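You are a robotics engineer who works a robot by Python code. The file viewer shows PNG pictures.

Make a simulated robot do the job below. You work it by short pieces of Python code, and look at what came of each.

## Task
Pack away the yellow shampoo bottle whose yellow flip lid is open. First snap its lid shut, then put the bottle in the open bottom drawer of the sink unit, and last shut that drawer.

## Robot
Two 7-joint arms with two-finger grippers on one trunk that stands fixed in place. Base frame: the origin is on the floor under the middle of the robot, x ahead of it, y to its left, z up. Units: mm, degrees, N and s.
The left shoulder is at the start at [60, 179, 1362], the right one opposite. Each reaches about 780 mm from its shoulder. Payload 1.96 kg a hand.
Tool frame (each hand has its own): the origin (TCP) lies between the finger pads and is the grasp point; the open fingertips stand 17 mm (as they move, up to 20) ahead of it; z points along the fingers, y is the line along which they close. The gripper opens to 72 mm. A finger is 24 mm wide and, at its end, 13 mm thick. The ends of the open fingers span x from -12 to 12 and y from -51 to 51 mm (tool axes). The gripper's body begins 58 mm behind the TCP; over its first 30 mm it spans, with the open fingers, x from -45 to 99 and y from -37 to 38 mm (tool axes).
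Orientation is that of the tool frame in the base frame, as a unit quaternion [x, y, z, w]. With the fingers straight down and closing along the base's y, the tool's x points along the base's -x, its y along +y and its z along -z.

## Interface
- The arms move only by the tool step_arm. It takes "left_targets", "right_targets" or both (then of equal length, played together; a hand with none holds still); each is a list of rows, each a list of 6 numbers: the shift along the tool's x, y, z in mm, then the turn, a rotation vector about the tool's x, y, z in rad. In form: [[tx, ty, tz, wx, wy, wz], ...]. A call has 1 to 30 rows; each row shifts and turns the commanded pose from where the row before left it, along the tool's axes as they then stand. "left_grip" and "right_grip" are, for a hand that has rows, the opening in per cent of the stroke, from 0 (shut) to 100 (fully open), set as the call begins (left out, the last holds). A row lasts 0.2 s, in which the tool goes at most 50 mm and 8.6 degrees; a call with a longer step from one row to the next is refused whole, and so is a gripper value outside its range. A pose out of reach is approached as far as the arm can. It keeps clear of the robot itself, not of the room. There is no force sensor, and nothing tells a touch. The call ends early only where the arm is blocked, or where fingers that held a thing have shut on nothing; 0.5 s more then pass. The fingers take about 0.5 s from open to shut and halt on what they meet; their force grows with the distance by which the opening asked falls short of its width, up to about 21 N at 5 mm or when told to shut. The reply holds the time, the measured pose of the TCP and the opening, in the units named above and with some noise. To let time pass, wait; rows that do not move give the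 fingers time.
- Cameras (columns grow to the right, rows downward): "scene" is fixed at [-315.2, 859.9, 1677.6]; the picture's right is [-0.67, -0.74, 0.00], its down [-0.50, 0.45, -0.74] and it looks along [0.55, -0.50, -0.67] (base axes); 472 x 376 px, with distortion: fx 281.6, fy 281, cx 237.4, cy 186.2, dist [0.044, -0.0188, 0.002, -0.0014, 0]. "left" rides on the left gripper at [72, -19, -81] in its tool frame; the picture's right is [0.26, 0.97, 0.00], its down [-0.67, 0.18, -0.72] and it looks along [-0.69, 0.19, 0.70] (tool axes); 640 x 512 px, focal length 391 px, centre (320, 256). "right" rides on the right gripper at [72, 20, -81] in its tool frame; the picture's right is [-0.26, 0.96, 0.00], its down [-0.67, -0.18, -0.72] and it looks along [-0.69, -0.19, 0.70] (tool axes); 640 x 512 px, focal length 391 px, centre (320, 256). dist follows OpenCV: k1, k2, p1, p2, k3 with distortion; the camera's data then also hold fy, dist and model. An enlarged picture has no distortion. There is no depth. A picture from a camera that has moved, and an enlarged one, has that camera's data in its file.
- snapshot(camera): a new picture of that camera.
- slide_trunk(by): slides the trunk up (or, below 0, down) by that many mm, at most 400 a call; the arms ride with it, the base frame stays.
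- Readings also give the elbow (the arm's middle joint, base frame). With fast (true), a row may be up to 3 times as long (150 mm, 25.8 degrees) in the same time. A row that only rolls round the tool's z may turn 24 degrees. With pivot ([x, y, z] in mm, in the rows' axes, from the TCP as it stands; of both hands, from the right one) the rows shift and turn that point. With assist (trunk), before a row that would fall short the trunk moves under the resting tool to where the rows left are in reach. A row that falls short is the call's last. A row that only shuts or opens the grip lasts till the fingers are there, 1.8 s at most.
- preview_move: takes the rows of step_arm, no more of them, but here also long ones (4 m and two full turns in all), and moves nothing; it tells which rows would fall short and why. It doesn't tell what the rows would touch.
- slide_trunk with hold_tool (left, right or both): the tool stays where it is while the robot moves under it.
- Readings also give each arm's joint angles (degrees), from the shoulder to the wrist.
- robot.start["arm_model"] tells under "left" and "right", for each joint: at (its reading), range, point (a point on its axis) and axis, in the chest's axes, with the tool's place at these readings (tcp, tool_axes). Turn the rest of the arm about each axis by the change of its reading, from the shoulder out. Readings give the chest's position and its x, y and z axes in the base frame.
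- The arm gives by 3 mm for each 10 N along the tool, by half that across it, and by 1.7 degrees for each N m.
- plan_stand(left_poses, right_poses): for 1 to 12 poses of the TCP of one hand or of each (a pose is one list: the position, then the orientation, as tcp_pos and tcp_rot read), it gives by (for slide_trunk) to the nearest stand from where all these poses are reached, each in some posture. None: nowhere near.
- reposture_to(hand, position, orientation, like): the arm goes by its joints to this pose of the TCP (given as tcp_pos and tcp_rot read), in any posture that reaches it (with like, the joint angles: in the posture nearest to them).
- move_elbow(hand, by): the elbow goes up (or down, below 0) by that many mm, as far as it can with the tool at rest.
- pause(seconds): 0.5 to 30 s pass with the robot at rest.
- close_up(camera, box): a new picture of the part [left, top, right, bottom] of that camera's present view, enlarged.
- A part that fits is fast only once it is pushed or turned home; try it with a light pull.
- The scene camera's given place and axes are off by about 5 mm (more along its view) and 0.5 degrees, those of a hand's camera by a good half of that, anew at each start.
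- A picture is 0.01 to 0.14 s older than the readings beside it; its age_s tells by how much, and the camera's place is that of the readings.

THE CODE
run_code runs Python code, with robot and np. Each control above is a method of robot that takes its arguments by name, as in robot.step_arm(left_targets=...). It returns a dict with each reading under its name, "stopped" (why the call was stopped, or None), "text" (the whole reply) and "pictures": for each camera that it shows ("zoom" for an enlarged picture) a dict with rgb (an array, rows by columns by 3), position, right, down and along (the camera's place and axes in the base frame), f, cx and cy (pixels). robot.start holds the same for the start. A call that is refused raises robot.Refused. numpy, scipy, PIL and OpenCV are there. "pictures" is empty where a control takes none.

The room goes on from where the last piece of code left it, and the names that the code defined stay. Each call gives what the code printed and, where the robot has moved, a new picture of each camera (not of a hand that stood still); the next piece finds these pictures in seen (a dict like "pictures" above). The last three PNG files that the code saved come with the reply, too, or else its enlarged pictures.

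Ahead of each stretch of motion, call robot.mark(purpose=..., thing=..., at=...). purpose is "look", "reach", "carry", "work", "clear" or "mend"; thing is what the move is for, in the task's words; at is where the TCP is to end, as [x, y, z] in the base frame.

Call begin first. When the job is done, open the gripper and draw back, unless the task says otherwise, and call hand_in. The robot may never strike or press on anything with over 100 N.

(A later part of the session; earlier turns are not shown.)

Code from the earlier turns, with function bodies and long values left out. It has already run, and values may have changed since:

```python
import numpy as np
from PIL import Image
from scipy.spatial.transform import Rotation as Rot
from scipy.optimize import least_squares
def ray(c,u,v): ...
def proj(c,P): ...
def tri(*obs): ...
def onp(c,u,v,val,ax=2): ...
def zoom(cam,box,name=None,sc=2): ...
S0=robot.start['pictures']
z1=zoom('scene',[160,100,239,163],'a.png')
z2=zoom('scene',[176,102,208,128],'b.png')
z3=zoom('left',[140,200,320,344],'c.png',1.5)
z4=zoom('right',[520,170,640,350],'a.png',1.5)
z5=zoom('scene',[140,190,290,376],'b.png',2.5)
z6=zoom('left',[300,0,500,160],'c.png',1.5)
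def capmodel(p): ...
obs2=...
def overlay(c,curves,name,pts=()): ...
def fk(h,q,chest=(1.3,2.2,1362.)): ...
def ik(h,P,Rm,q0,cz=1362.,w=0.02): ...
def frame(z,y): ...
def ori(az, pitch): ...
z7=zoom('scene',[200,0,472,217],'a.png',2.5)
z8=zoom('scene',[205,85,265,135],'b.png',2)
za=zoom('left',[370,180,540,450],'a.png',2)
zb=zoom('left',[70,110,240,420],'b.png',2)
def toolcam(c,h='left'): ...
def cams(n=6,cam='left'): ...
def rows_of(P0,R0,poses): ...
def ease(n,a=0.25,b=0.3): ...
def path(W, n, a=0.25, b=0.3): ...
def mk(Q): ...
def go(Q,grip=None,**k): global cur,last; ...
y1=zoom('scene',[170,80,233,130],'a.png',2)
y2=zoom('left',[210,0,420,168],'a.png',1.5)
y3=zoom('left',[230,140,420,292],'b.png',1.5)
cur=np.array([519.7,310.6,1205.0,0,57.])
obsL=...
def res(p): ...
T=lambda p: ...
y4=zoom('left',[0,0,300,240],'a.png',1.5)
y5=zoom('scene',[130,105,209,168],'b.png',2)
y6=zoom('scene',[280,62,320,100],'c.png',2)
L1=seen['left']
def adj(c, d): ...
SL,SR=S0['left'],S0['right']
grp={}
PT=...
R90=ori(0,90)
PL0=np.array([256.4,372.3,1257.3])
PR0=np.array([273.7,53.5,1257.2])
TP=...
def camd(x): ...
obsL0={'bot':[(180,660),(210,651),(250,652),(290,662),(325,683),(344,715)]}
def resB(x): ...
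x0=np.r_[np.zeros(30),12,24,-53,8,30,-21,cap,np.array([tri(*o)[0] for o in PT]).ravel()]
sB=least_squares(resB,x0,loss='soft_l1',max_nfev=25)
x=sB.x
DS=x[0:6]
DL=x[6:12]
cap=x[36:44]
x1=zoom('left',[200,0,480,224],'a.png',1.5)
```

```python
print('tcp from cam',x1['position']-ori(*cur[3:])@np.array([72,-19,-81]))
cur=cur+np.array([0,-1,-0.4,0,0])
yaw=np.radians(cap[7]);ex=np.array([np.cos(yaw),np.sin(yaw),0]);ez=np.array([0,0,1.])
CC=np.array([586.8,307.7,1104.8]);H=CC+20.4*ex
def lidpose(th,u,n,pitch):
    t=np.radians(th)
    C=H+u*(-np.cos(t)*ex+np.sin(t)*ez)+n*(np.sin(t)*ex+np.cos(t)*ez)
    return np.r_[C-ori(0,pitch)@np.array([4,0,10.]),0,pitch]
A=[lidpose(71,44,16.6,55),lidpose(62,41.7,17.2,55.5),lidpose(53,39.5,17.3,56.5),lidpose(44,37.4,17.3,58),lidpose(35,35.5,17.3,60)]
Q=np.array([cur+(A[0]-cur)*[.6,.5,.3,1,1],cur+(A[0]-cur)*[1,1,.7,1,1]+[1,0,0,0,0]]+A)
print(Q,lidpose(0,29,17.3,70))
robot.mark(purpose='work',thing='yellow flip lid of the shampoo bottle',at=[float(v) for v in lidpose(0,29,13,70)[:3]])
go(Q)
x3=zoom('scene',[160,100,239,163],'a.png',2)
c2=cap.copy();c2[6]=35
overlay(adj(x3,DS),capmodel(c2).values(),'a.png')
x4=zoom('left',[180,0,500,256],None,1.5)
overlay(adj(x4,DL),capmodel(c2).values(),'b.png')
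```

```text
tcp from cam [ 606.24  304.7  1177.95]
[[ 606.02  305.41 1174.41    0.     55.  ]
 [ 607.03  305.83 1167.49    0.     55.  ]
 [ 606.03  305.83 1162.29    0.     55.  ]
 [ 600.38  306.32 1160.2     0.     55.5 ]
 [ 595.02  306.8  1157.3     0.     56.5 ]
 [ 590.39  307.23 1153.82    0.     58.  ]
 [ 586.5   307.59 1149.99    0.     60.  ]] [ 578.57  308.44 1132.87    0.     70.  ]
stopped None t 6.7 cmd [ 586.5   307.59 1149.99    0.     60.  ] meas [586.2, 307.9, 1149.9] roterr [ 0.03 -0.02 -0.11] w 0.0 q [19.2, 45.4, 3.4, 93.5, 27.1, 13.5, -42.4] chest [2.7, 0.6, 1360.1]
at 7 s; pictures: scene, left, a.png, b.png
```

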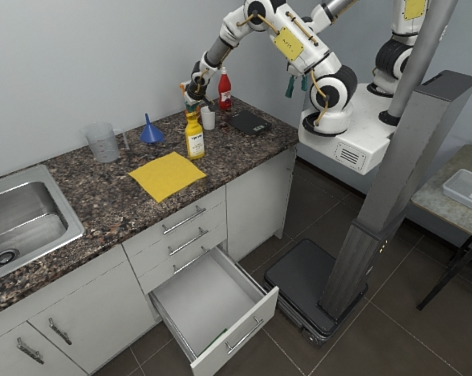

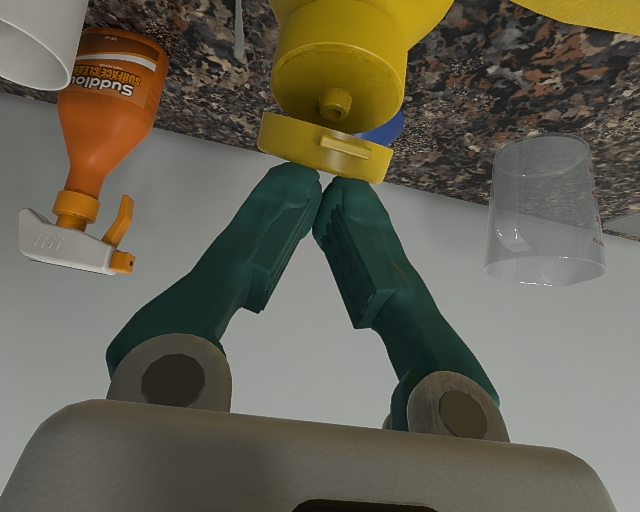

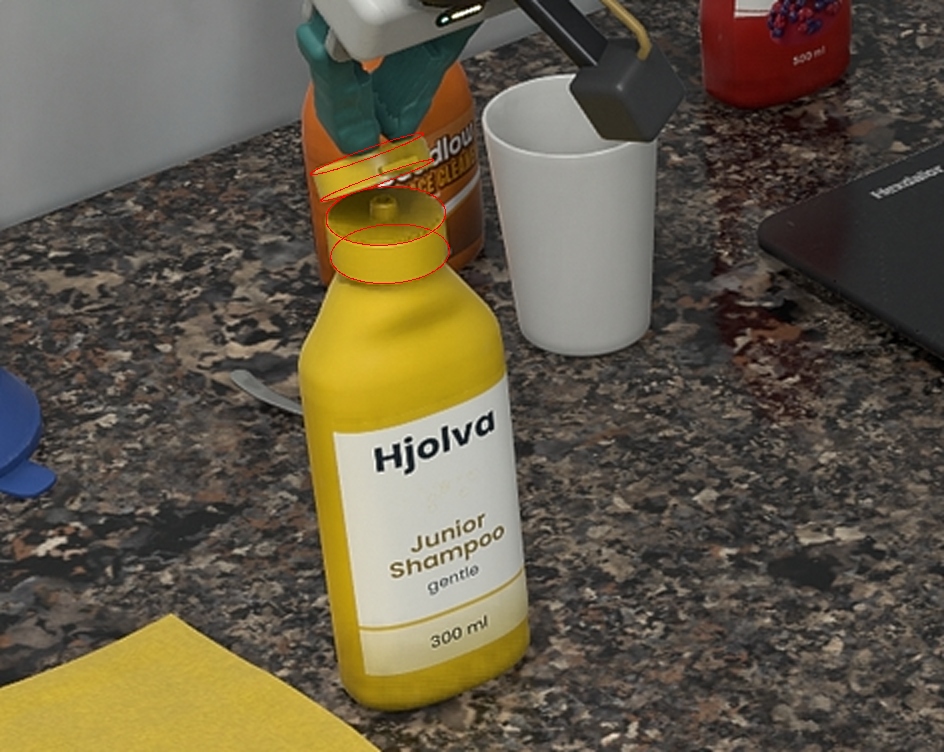

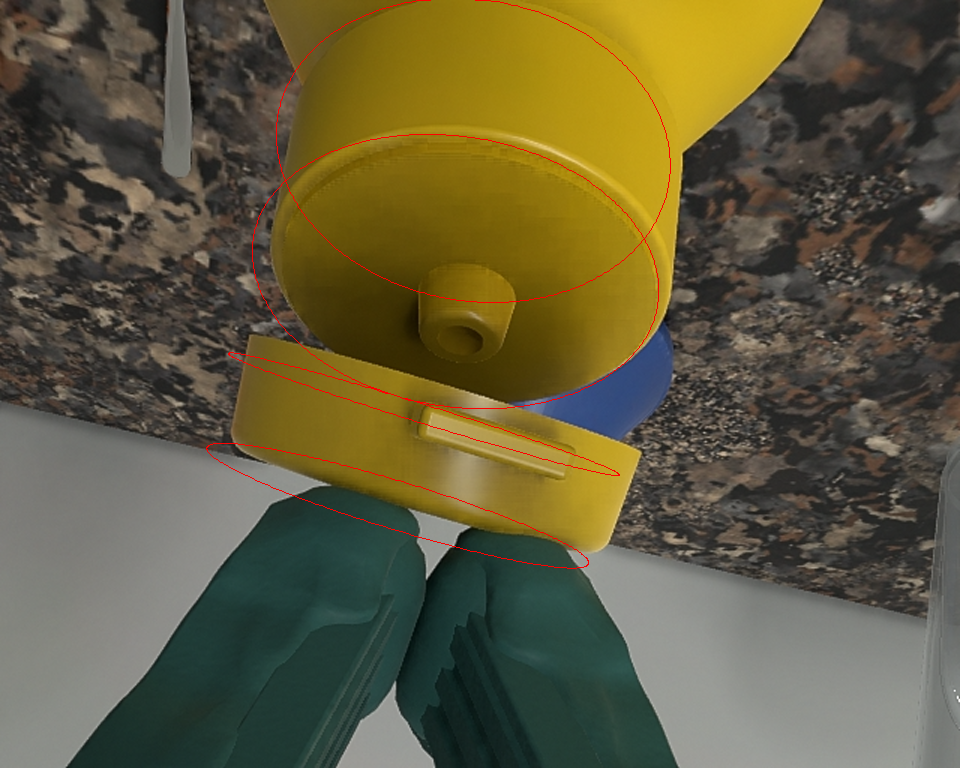

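```python
A=[lidpose(27,33.8,17.3,62),lidpose(18,32,17.3,64.5),lidpose(9,30.3,17.3,67),lidpose(2,29,17.3,69),lidpose(0,28.5,15.5,70),lidpose(0,28.5,13.8,70)]
Q=np.array(A);print(Q)
go(Q)
x3=zoom('scene',[160,100,239,163],'a.png',2)
c2=cap.copy();c2[6]=0
x4=zoom('left',[200,20,460,228],'b.png',1.5)
overlay(adj(x4,DL),capmodel(c2).values(),'c.png')
```

```text
[[ 583.78  307.86 1146.27    0.     62.  ]
 [ 581.43  308.1  1141.89    0.     64.5 ]
 [ 579.78  308.29 1137.39    0.     67.  ]
 [ 579.    308.39 1133.87    0.     69.  ]
 [ 579.07  308.4  1131.07    0.     70.  ]
 [ 579.07  308.4  1129.37    0.     70.  ]]
stopped None t 8.5 cmd [ 579.07  308.4  1129.37    0.     70.  ] meas [578.6, 307.4, 1135.3] roterr [-0.11 -0.15 -0.02] w 0.0 q [11.2, 49.7, -6.4, 86.3, 23.1, 26.2, -33.7] chest [1.8, 0.2, 1362.0]
at 9 s; pictures: scene, left, a.png, b.png, c.png
```

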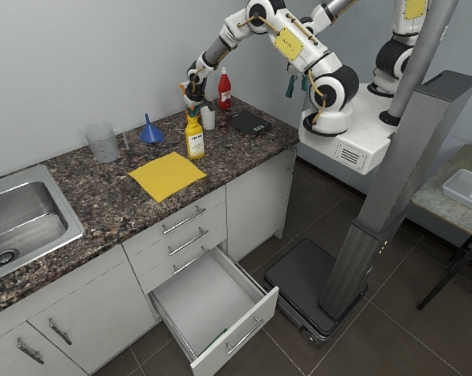

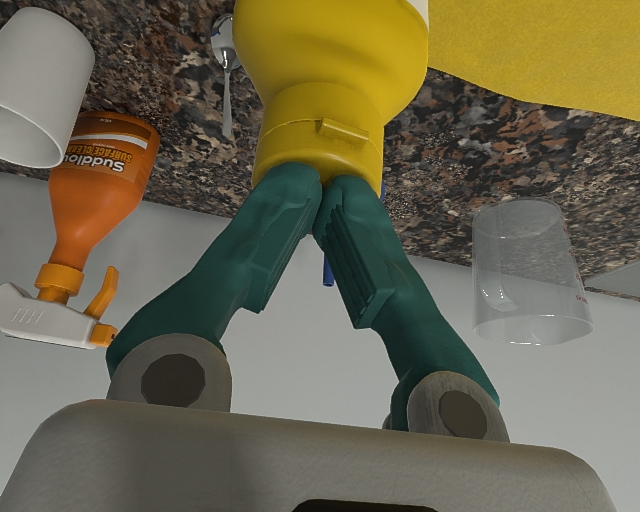

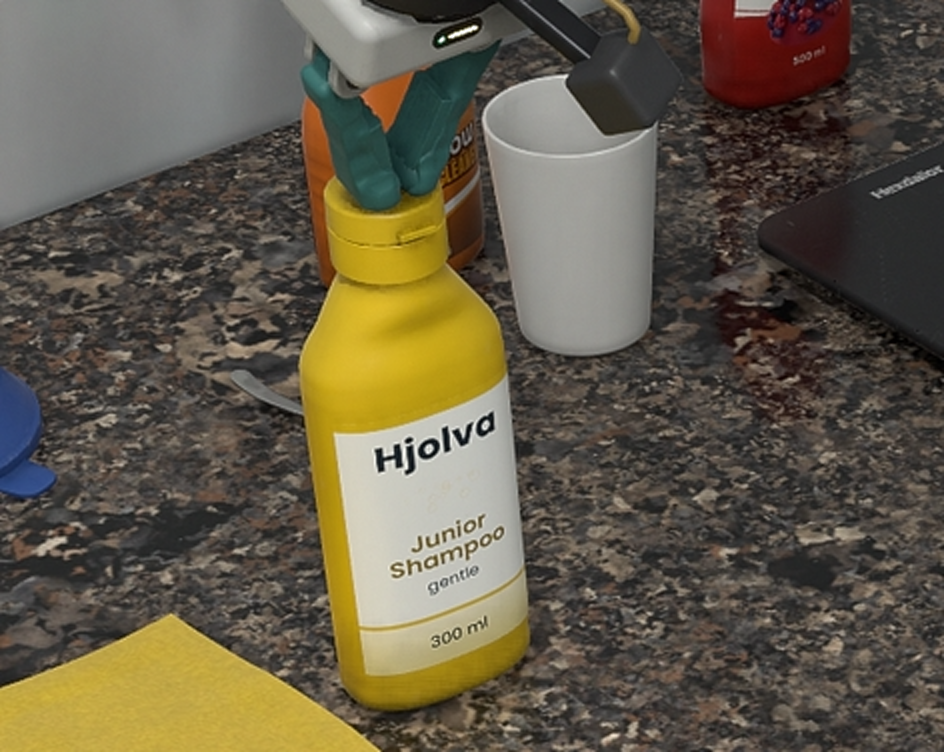

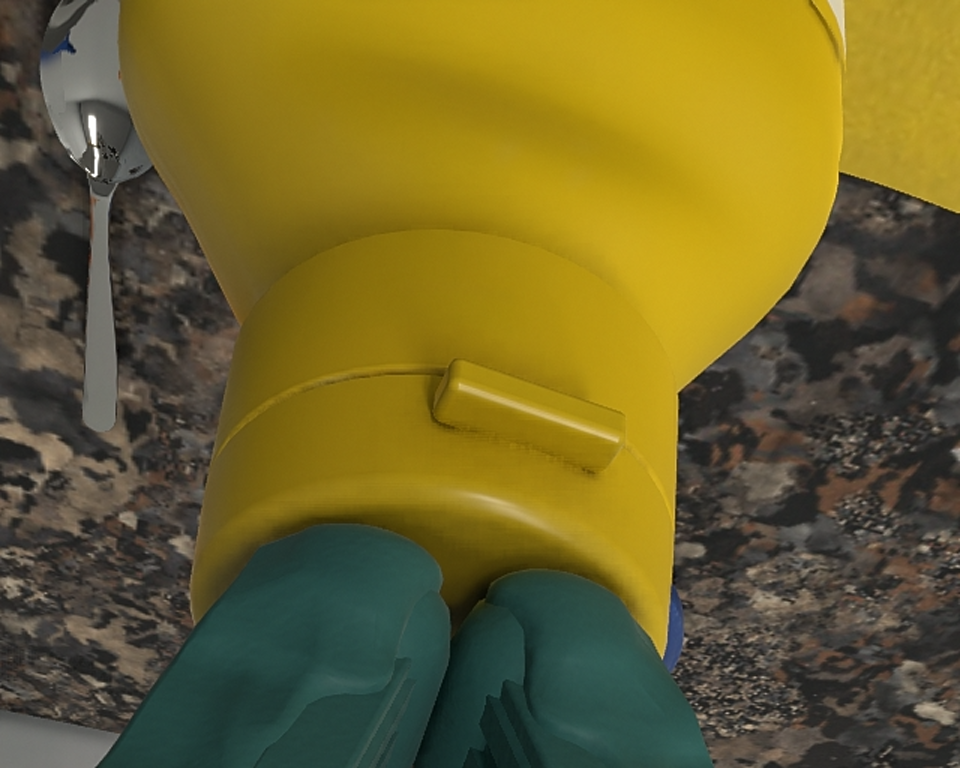

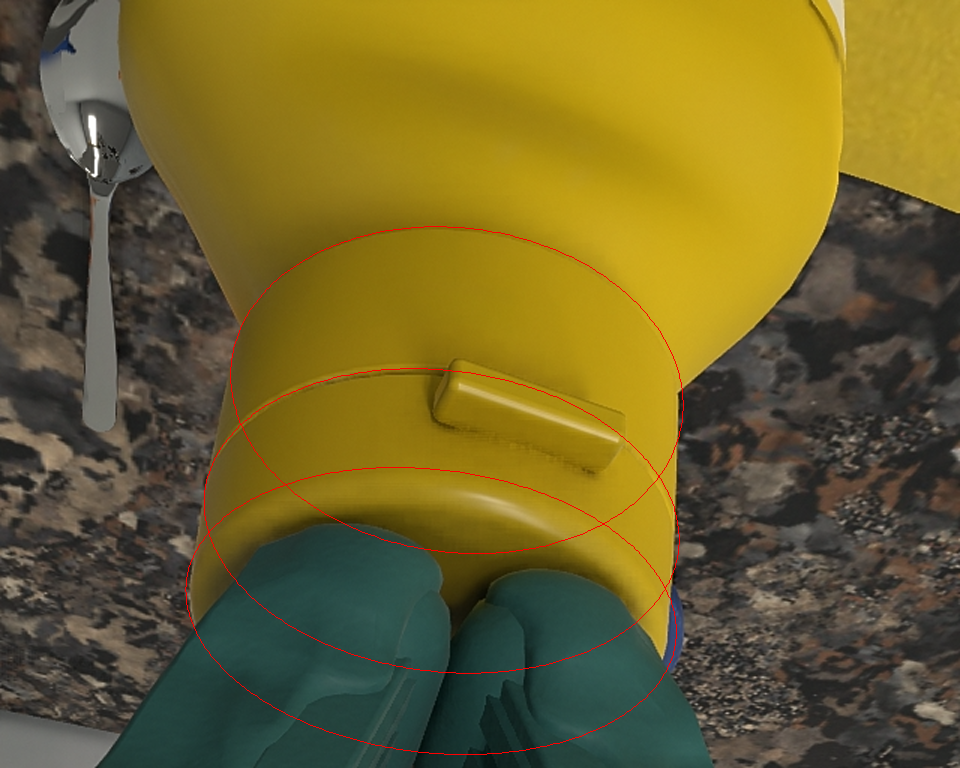

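```python
x5=zoom('scene',[180,108,206,129],'a.png',2)
robot.mark(purpose='reach',thing='yellow shampoo bottle',at=[587,308,1105])
go(np.array([[579.3,308.4,1138,0,70],[582,308.3,1145,-1,73]]))
x6=zoom('scene',[180,108,206,129],'b.png',2)
x4=zoom('left',[200,20,460,228],'c.png',1.5)
```

```text
stopped None t 9.4 cmd [ 582.   308.3 1145.    -1.    73. ] meas [581.2, 306.7, 1144.8] roterr [-0.17  0.21 -0.18] w 0.0 q [9.4, 49.9, -8.7, 82.9, 20.9, 32.7, -31.5] chest [3.1, 0.8, 1362.4]
at 9 s; pictures: scene, left, a.png, b.png, c.png
```

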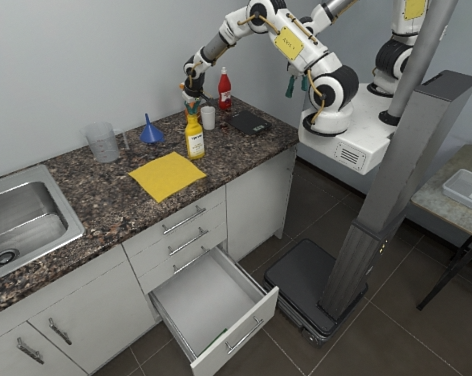

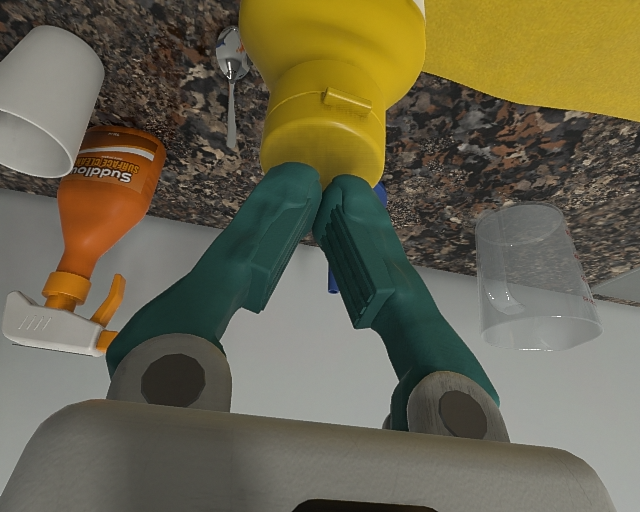

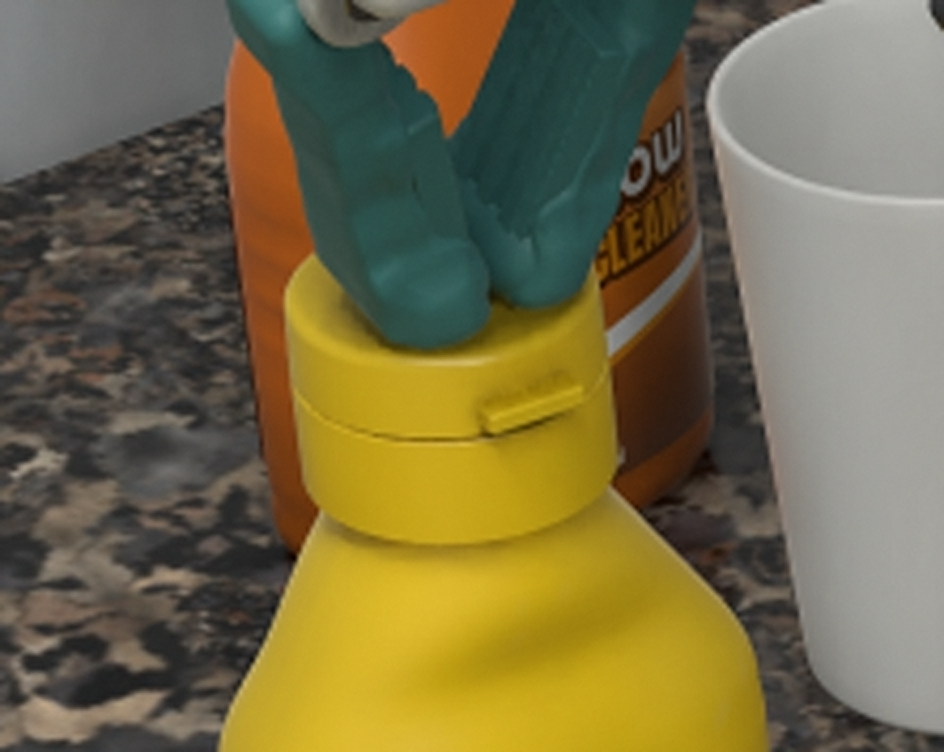

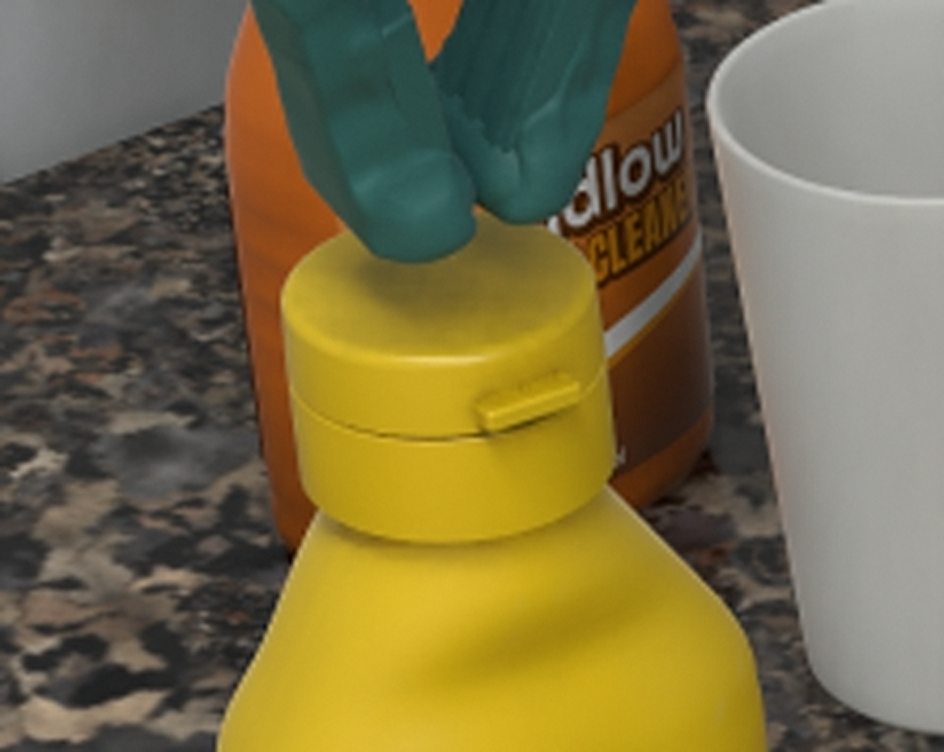

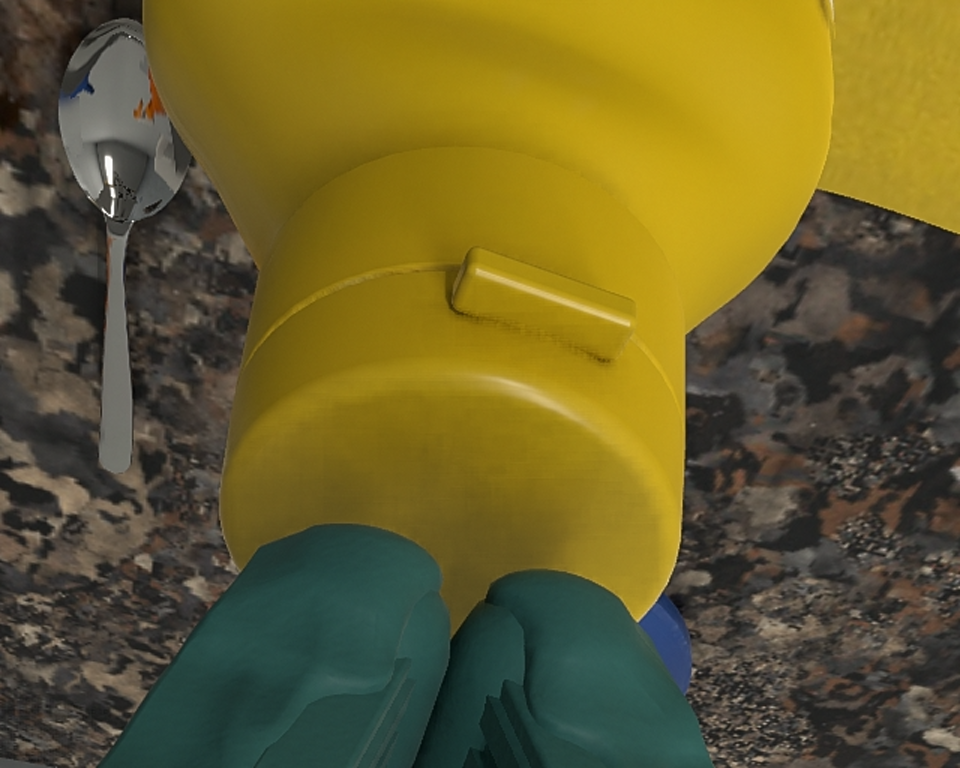

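```python
a5=adj(z5,DS);a6=adj(z6,camd(x)['L0'])
print('right edges',[onp(a5,u,v,418,0) for u,v in [(643,54),(646,159),(649,246)]])
print('left edges',[onp(a5,u,v,418,0) for u,v in [(153,350),(197,449),(233,534)]])
print('post feet',tri((a5,353,294),(a6,588,450)),tri((a5,509,197),(a6,166,328)))
print('corner',tri((a5,233,534),(a6,822,343)),tri((a5,197,449),(a6,917,481)))
print('end panel foot',onp(a5,926,251,0))
for u,v in [(468,884),(481,899),(905,490),(916,503)]: print('front top',onp(a5,u,v,448))
print('front bottom',onp(a5,890,637,284,1))
print('handle',onp(a5,660,828,620,1),onp(a5,834,664,421.5,1))
print('floor R',[onp(a5,700,478,z) for z in (150,170,190)])
print('floor L',[onp(a6,630,132,z) for z in (150,170,190)])
print('green',[onp(a5,645,705,z) for z in (180,220)],[onp(a5,505,843,z) for z in (180,220)])
print('counter edge',onp(a6,0,500,914),onp(a6,480,630,914),onp(a5,0,300,914))
g=zoom('scene',[185,305,250,357],'a.png',2)
q0=np.array(last['left_joint angles'])
for cz,P,az,p in [(1362,(587,308,1105),-4,78),(1362,(560,320,1145),0,78),(1362,(400,430,1150),40,78),(1362,(240,490,1130),85,78),(1362,(240,490,800),85,78),(962,(240,490,700),85,78),(962,(250,490,365),85,78),(900,(250,490,365),85,78),(850,(250,490,365),85,78)]:
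    q0,e,a=ik('left',np.array(P),ori(az,p),q0,cz);print(cz,P,q0,round(e,1),round(a,1))
```

```text
right edges [array([418.  , 281.21, 734.1 ]), array([418.  , 281.75, 587.5 ]), array([418.  , 281.58, 447.89])]
left edges [array([418.  , 760.93, 735.85]), array([418.  , 760.83, 592.24]), array([418.  , 762.05, 448.71])]
post feet (array([418.17, 601.11, 658.75]), [0.1, 0.1]) (array([417.19, 441.07, 658.91]), [0.6, 0.6])
corner (array([418.86, 761.22, 445.19]), [1.2, 1.2]) (array([418.81, 760.32, 589.89]), [0.7, 0.7])
end panel foot [ 417.88 -221.83    0.  ]
front top [ 53.41 762.08 448.  ]
front top [ 38.85 760.45 448.  ]
front top [ 53.03 282.1  448.  ]
front top [ 37.85 283.92 448.  ]
front bottom [ 35.34 284.   172.34]
handle [ -0.05 620.   397.43] [  0.38 421.5  390.47]
floor R [array([306.87, 306.51, 150.  ]), array([298.7 , 313.78, 170.  ]), array([290.53, 321.05, 190.  ])]
floor L [array([420.16, 729.38, 150.  ]), array([416.23, 723.06, 170.  ]), array([412.3 , 716.73, 190.  ])]
green [array([148.14, 518.79, 180.  ]), array([135.71, 527.97, 220.  ])] [array([139.38, 695.1 , 180.  ]), array([127.18, 699.58, 220.  ])]
counter edge [377.25 382.7  914.  ] [378.02 502.21 914.  ] [376.82 836.08 914.  ]
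1362 (587, 308, 1105) [  9.06  59.36  -9.38  73.08  19.12  37.86 -31.19] 0.0 0.0
1362 (560, 320, 1145) [  9.11  49.61 -11.12  83.25  19.39  37.57 -29.9 ] 0.0 0.0
1362 (400, 430, 1150) [ 16.01  35.17 -22.9  112.25  28.25  25.31 -18.37] 0.0 0.0
1362 (240, 490, 1130) [ 25.41  33.81 -33.52 126.27  39.87  18.14  -5.02] 0.0 0.0
1362 (240, 490, 800) [ 24.12 107.04 -31.86  77.67 120.21  22.05 -49.26] 0.0 0.0
962 (240, 490, 700) [ -2.46  66.55 -63.68 124.89  91.74  45.76 -35.12] 0.0 0.0
962 (250, 490, 365) [ 18.42 119.58 -40.73  65.28 116.83  25.54 -29.65] 0.0 0.0
900 (250, 490, 365) [ 11.75 109.16 -41.81  83.52 121.91  32.44 -36.78] 0.0 0.0
850 (250, 490, 365) [  8.17 101.46 -43.89  94.81 121.01  36.76 -38.91] 0.0 0.0
at 9 s; pictures: a.png
```

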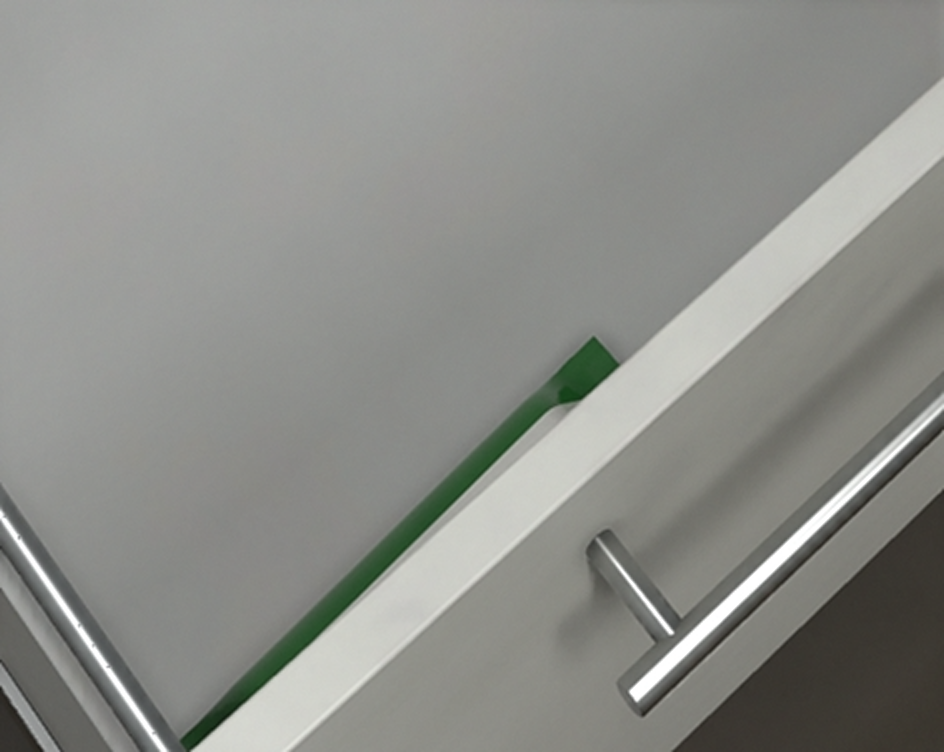

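```python
cur=cur+np.array([-0.4,-0.7,0,0,0])
Q=np.array([[582.5,307.7,1145,-1.5,74],[584,307.8,1144,-2.5,75.5],[585.5,307.9,1142,-3.5,77],[586.4,307.9,1136,-4.5,78],[586.6,307.9,1124,-5,78],[586.6,307.9,1112,-5,78],[586.6,307.9,1105.5,-5,78]])
go(Q,grip=92)
x6=zoom('scene',[168,98,218,138],'b.png',2)
x4=zoom('left',[120,80,520,400],None,1.5)
Rm=ori(*cur[3:])
overlay(adj(x4,DL),capmodel(c2).values(),'c.png',[T((0,0,0))])
```

```text
stopped None t 11.1 cmd [ 586.6  307.9 1105.5   -5.    78. ] meas [587.1, 307.9, 1105.4] roterr [0.16 0.05 0.18] w 66.0 q [9.2, 58.7, -9.0, 73.9, 18.6, 37.6, -31.8] chest [3.3, 1.2, 1362.5]
at 11 s; pictures: scene, left, b.png, c.png
```

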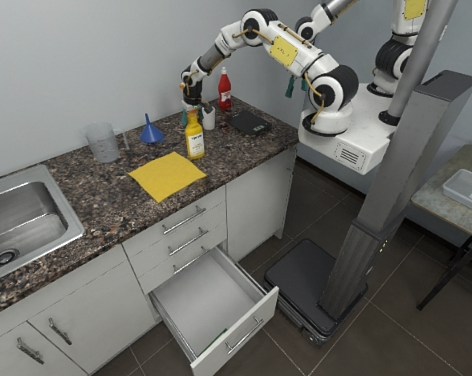

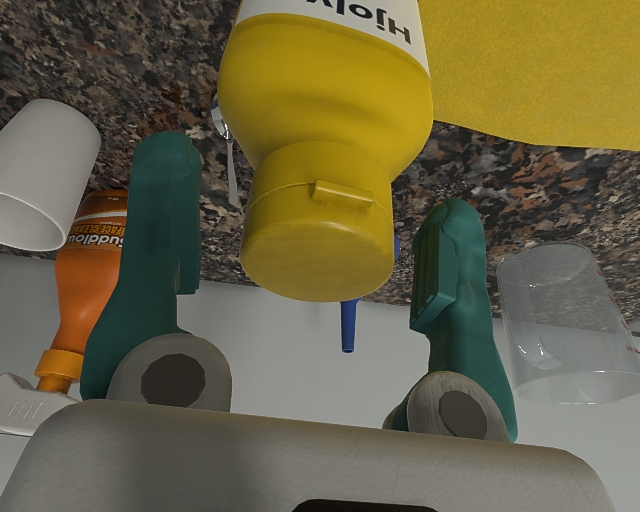

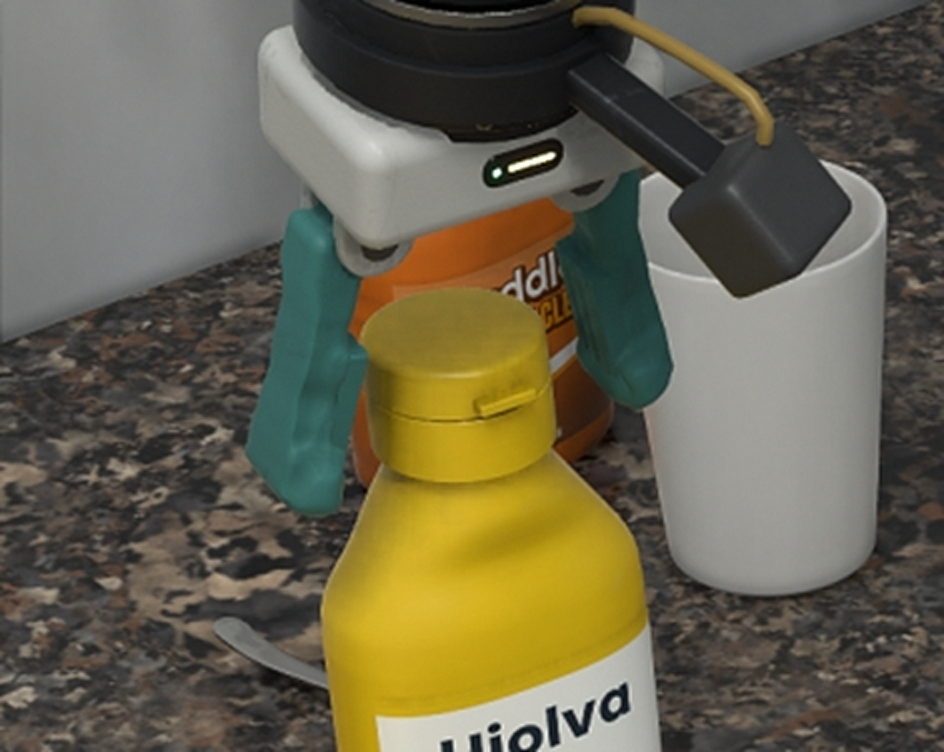

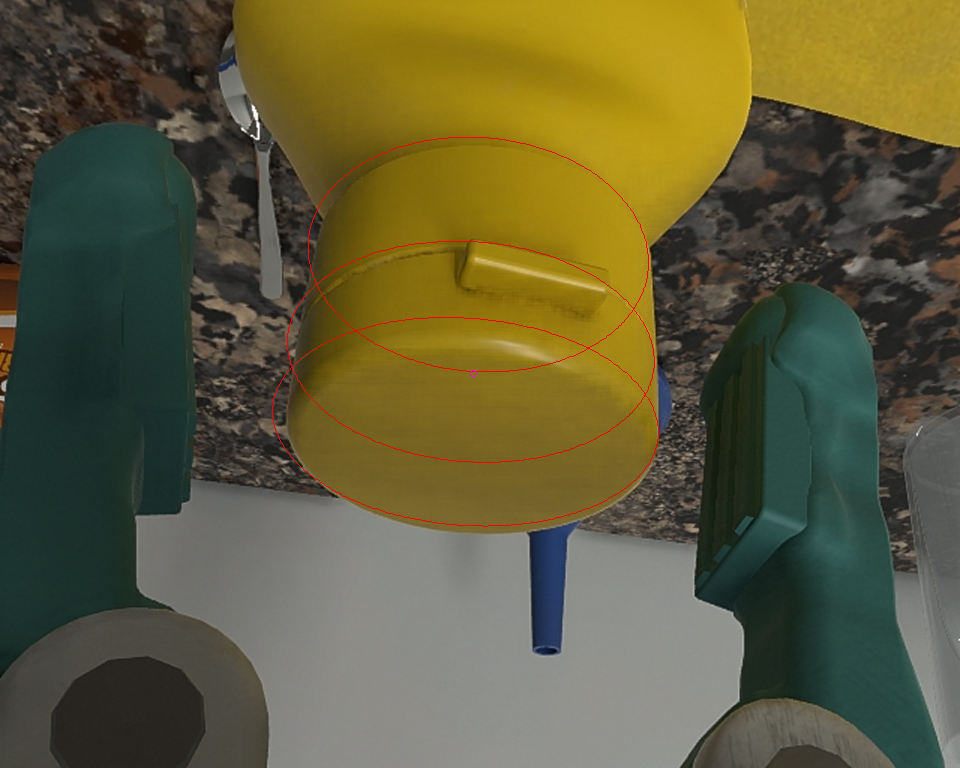

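```python
go(np.array([cur]),grip=0)
G0=robot.snapshot(camera='left')['pictures']['left']
Image.fromarray(G0['rgb']).save('a.png')
if 35<last['left_grip_width']<45:
    robot.mark(purpose='carry',thing='yellow shampoo bottle',at=[255,490,375])
    go(np.array([cur+[0,0,5,0,0],cur+[-2,1,16,0,0],cur+[-7,3,29,0,0],cur+[-13,6,36,0,0]]))
x6=zoom('scene',[160,92,244,160],'b.png',2)
x7=zoom('scene',[178,100,212,127],'c.png',2)
```

```text
stopped None t 12.6 cmd [ 586.6  307.9 1105.5   -5.    78. ] meas [586.6, 308.0, 1103.5] roterr [0.16 0.05 0.18] w 40.6 q [9.3, 58.7, -8.9, 74.0, 18.6, 37.5, -31.8] chest [2.4, 1.2, 1362.5]
stopped None t 13.8 cmd [ 573.6  313.9 1141.5   -5.    78. ] meas [574.5, 311.1, 1140.3] roterr [ 0.27 -0.07  0.19] w 40.6 q [9.5, 51.5, -9.4, 79.8, 17.8, 38.9, -32.5] chest [2.1, 1.3, 1362.5]
at 14 s; pictures: scene, left, a.png, b.png, c.png
```

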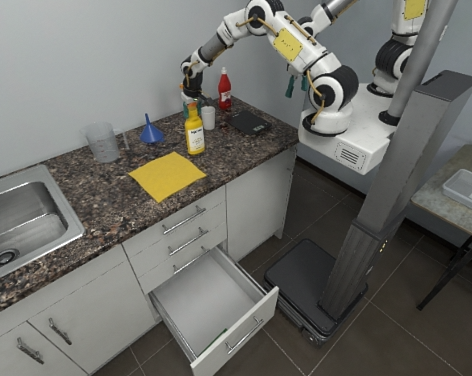

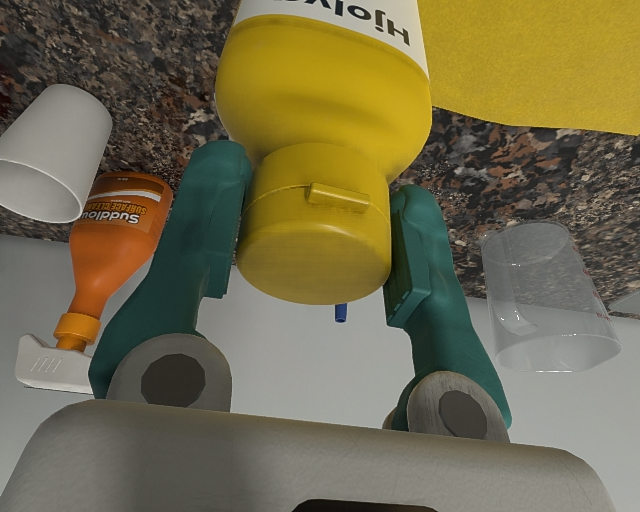

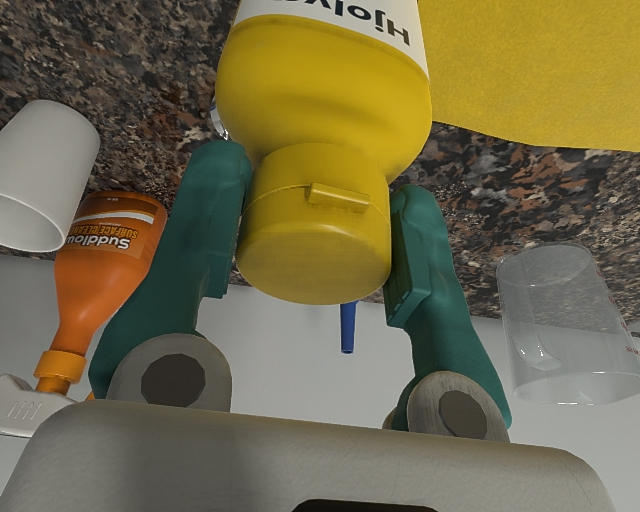

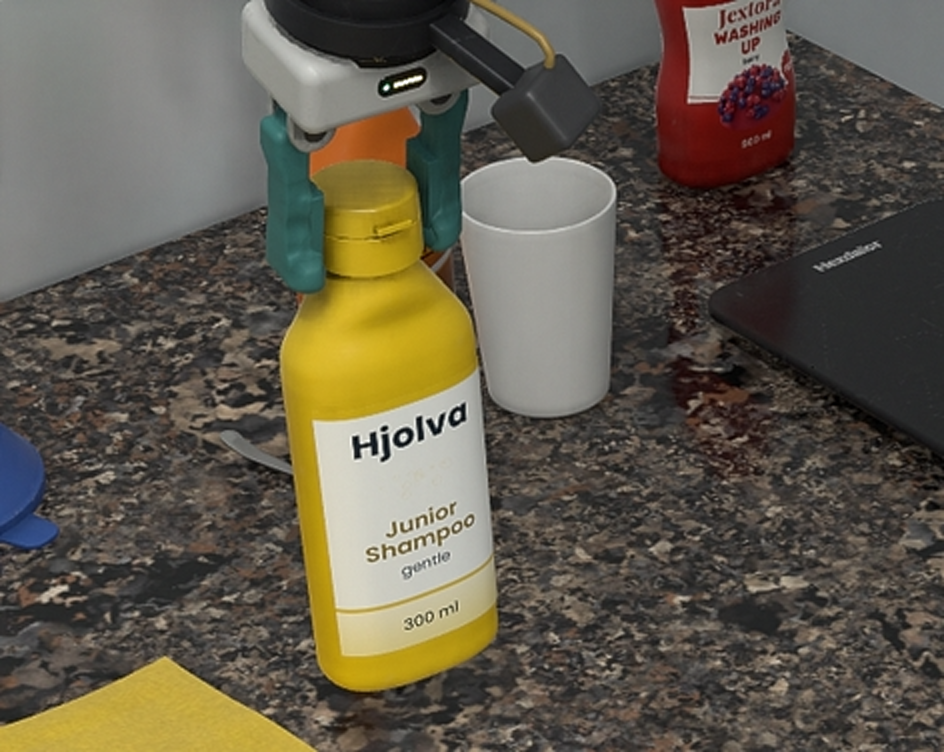

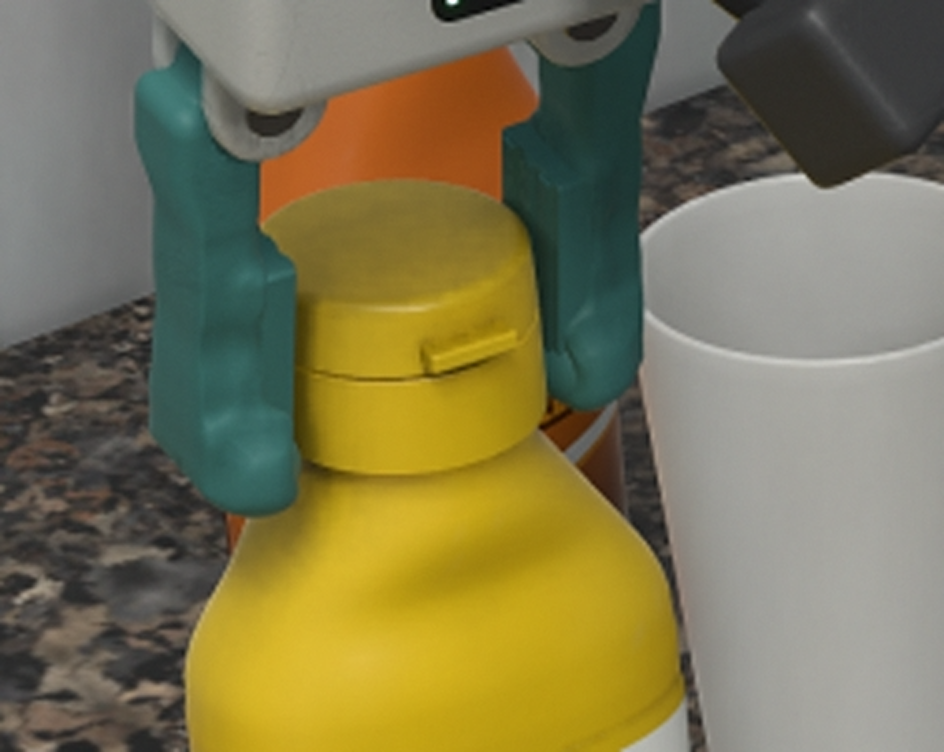

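```python
Q=path([cur,[450,400,1146,28,78],[300,485,1135,70,78],[250,500,1080,85,78],[245,500,1020,87,78]],16,0.25,0.25)
print(Q);R_=np.array(mk(Q));print(np.linalg.norm(R_[:,:3],axis=1).max(),np.degrees(np.linalg.norm(R_[:,3:],axis=1).max()))
pv=robot.preview_move(left_targets=mk(Q));print(pv['text'])
if 'every row' in pv['text']:
    go(Q);print(last['left_elbow'])
```

```text
[[ 569.76  316.8  1141.83   -4.     78.  ]
 [ 558.24  325.44 1142.73   -0.98   78.  ]
 [ 538.99  339.6  1143.94    4.09   78.  ]
 [ 511.92  358.88 1145.11   11.28   78.  ]
 [ 480.83  380.08 1145.81   19.63   78.  ]
 [ 449.56  400.27 1146.     28.12   78.  ]
 [ 417.42  420.62 1145.53   36.93   78.  ]
 [ 384.48  441.17 1144.11   46.03   78.  ]
 [ 351.88  460.28 1141.68   55.15   78.  ]
 [ 320.72  476.33 1138.18   64.     78.  ]
 [ 291.46  488.01 1132.03   72.5    78.  ]
 [ 261.04  497.5  1104.16   81.5    78.  ]
 [ 248.72  500.   1072.12   85.5    78.  ]
 [ 245.84  500.   1044.89   86.65   78.  ]
 [ 245.06  500.   1026.41   86.98   78.  ]
 [ 245.    500.   1020.     87.     78.  ]]
42.33065398909469 9.117956280834726
every row is in reach
Traceback (most recent call last):
  File "code23", line 5, in <module>
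    go(Q);print(last['left_elbow'])
    ~~^^^
  File "code10", line 28, in go
    last=robot.step_arm(**kw);cur=np.array(Q[-1],float)
Refused: row 7 steps farther than a row can; nothing moved
at 14 s; pictures: scene
```

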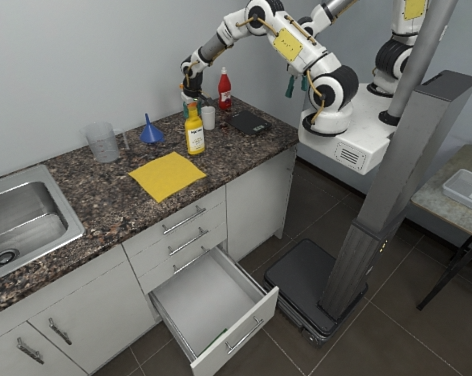

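```python
Q=path([cur,[450,400,1146,28,78],[300,485,1135,70,78],[250,500,1080,85,78],[245,500,1020,87,78]],18,0.25,0.25)
go(Q);print(last['left_elbow'],last['right_elbow'],last['right_tcp_pos'])
```

```text
stopped None t 17.8 cmd [ 245.  500. 1020.   87.   78.] meas [245.9, 498.8, 1017.3] roterr [-0.06  0.08 -0.09] w 40.6 q [45.8, 52.6, -11.2, 116.2, 47.2, 2.7, -11.9] chest [0.9, 2.6, 1362.9]
[218.7, 351.9, 1498.5] [93.6, -133.8, 1627.1] [273.9, 54.3, 1256.3]
at 18 s; pictures: scene, left
```

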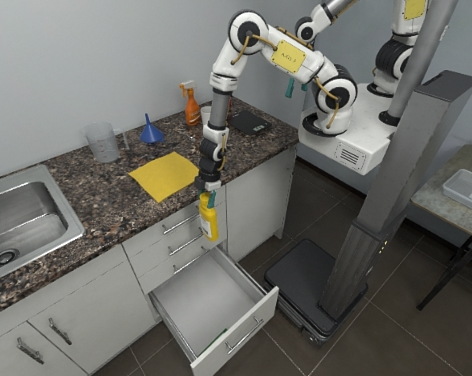

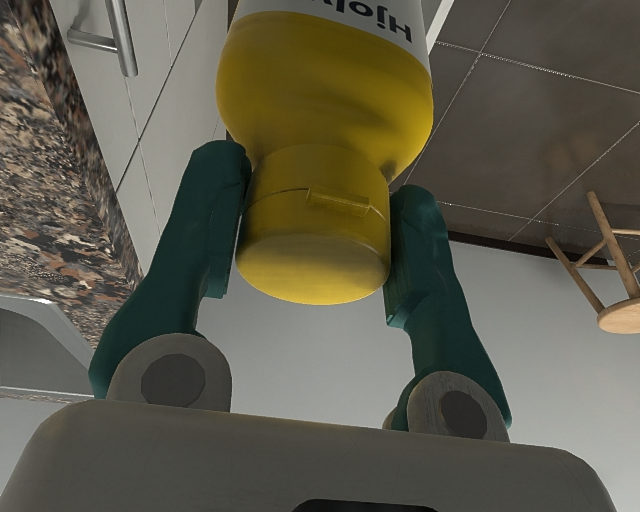

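```python
last=robot.slide_trunk(by=-400);print(last['text'])
cur=cur+np.array([0.5,-0.7,-401.5,0,0])
w1=zoom('scene',[140,190,290,376],'a.png',2.5)
L3=robot.snapshot(camera='left')['pictures']['left']
R3=robot.snapshot(camera='right')['pictures']['right']
```

```text
time_s: 23.2
left_tcp_pos: [244.8, 498.0, 618.8]
left_tcp_rot: [-0.684, 0.722, 0.072, 0.075]
left_grip_width: 40.6
left_joint angles: [45.5, 52.4, -11.6, 116.2, 48.2, 3.0, -13.0]
left_elbow: [219.6, 352.7, 1100.6]
right_tcp_pos: [273.5, 52.6, 856.5]
right_tcp_rot: [-0.001, 1.0, -0.001, -0.001]
right_grip_width: 72.0
right_joint angles: [-66.1, 5.0, -19.5, 126.9, 2.3, 48.5, 45.2]
right_elbow: [94.1, -134.0, 1227.2]
trunk travel left (down, up): [-507.0, 483.0]
chest position: [1.6, 2.0, 961.3]
chest axes: [[1.0, 0.0, -0.001], [0.0, 1.0, -0.0018], [0.001, 0.0018, 1.0]]
at 23 s; pictures: scene, right, left, a.png
```

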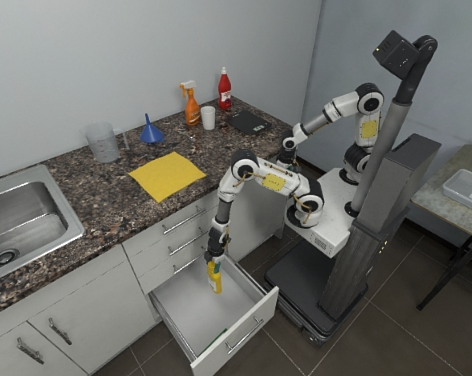

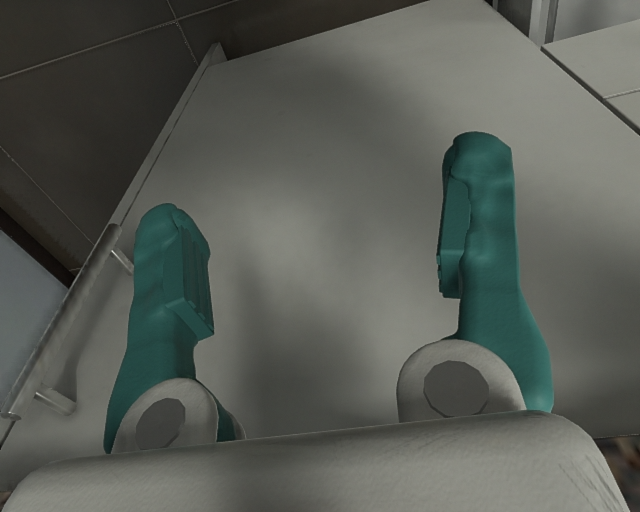

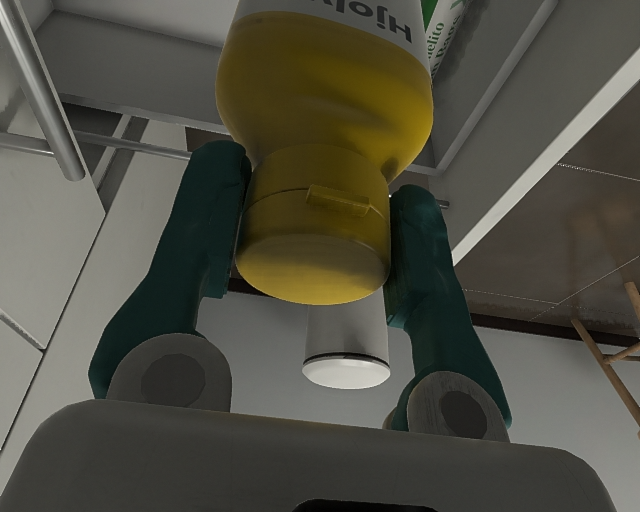

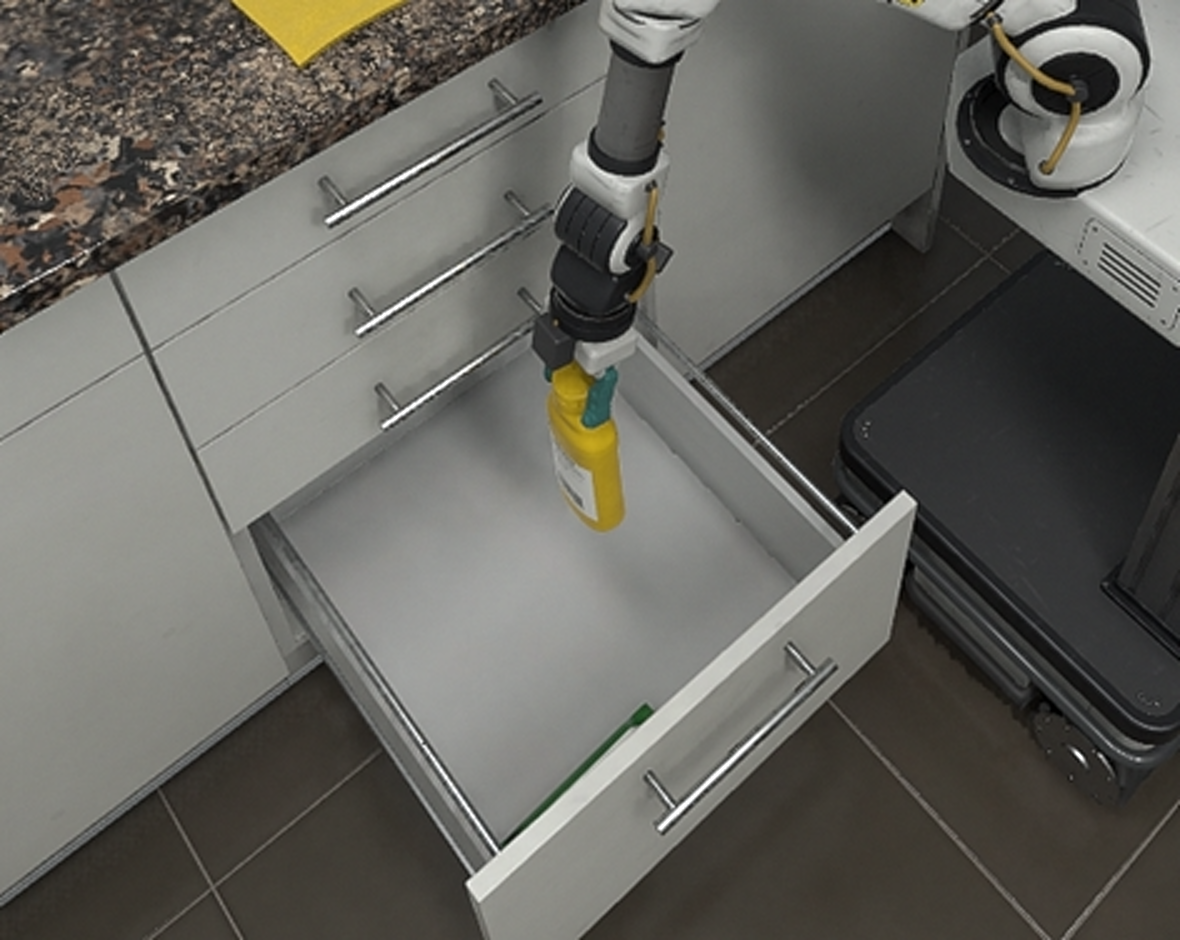

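```python
w2=zoom('left',[0,0,300,240],None,1.5)
Image.fromarray(np.clip(w2['rgb']*1.7,0,255).astype('uint8')).save('a.png')
aL=adj(L3,DL)
for uv in [(55,11),(218,47)]:
    print([onp(aL,*uv,z) for z in (150,170,190,210)])
print('L0',[onp(a6,630,132,z) for z in (150,170,190,210)])
print('scene back edge',[onp(a5,330,487,z) for z in (150,170,190,210)],[onp(a5,556,327,z) for z in (150,170,190,210)])
print('drawer3 corner',tri((aL,106,212),(a5,233,534),(a6,822,343)))
print('h3 end',tri((aL,76,176),(a5,384,427),(a6,611,221)))
print('front top inner',[onp(aL,560,131,z) for z in (440,448)],'outer',[onp(aL,570,152,z) for z in (440,448)])
w3=zoom('scene',[145,265,195,305],'b.png',2)
```

```text
[array([577.05, 742.85, 150.  ]), array([565.07, 730.47, 170.  ]), array([553.09, 718.09, 190.  ]), array([541.11, 705.71, 210.  ])]
[array([365.05, 741.26, 150.  ]), array([361.04, 728.93, 170.  ]), array([357.03, 716.61, 190.  ]), array([353.02, 704.29, 210.  ])]
L0 [array([420.16, 729.38, 150.  ]), array([416.23, 723.06, 170.  ]), array([412.3 , 716.73, 190.  ]), array([408.37, 710.41, 210.  ])]
scene back edge [array([574.69, 628.41, 150.  ]), array([563.02, 631.48, 170.  ]), array([551.36, 634.55, 190.  ]), array([539.69, 637.61, 210.  ])] [array([576.44, 307.47, 150.  ]), array([564.75, 314.73, 170.  ]), array([553.06, 321.98, 190.  ]), array([541.37, 329.24, 210.  ])]
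drawer3 corner (array([420.  , 761.41, 442.76]), [0.7, 1.3, 1.6])
h3 end (array([379.25, 619.52, 517.27]), [0.6, 0.6, 1.0])
front top inner [array([ 59.71, 567.17, 440.  ]), array([ 66.28, 562.09, 448.  ])] outer [array([ 38.77, 582.47, 440.  ]), array([ 46.04, 576.89, 448.  ])]
at 23 s; pictures: a.png, b.png
```

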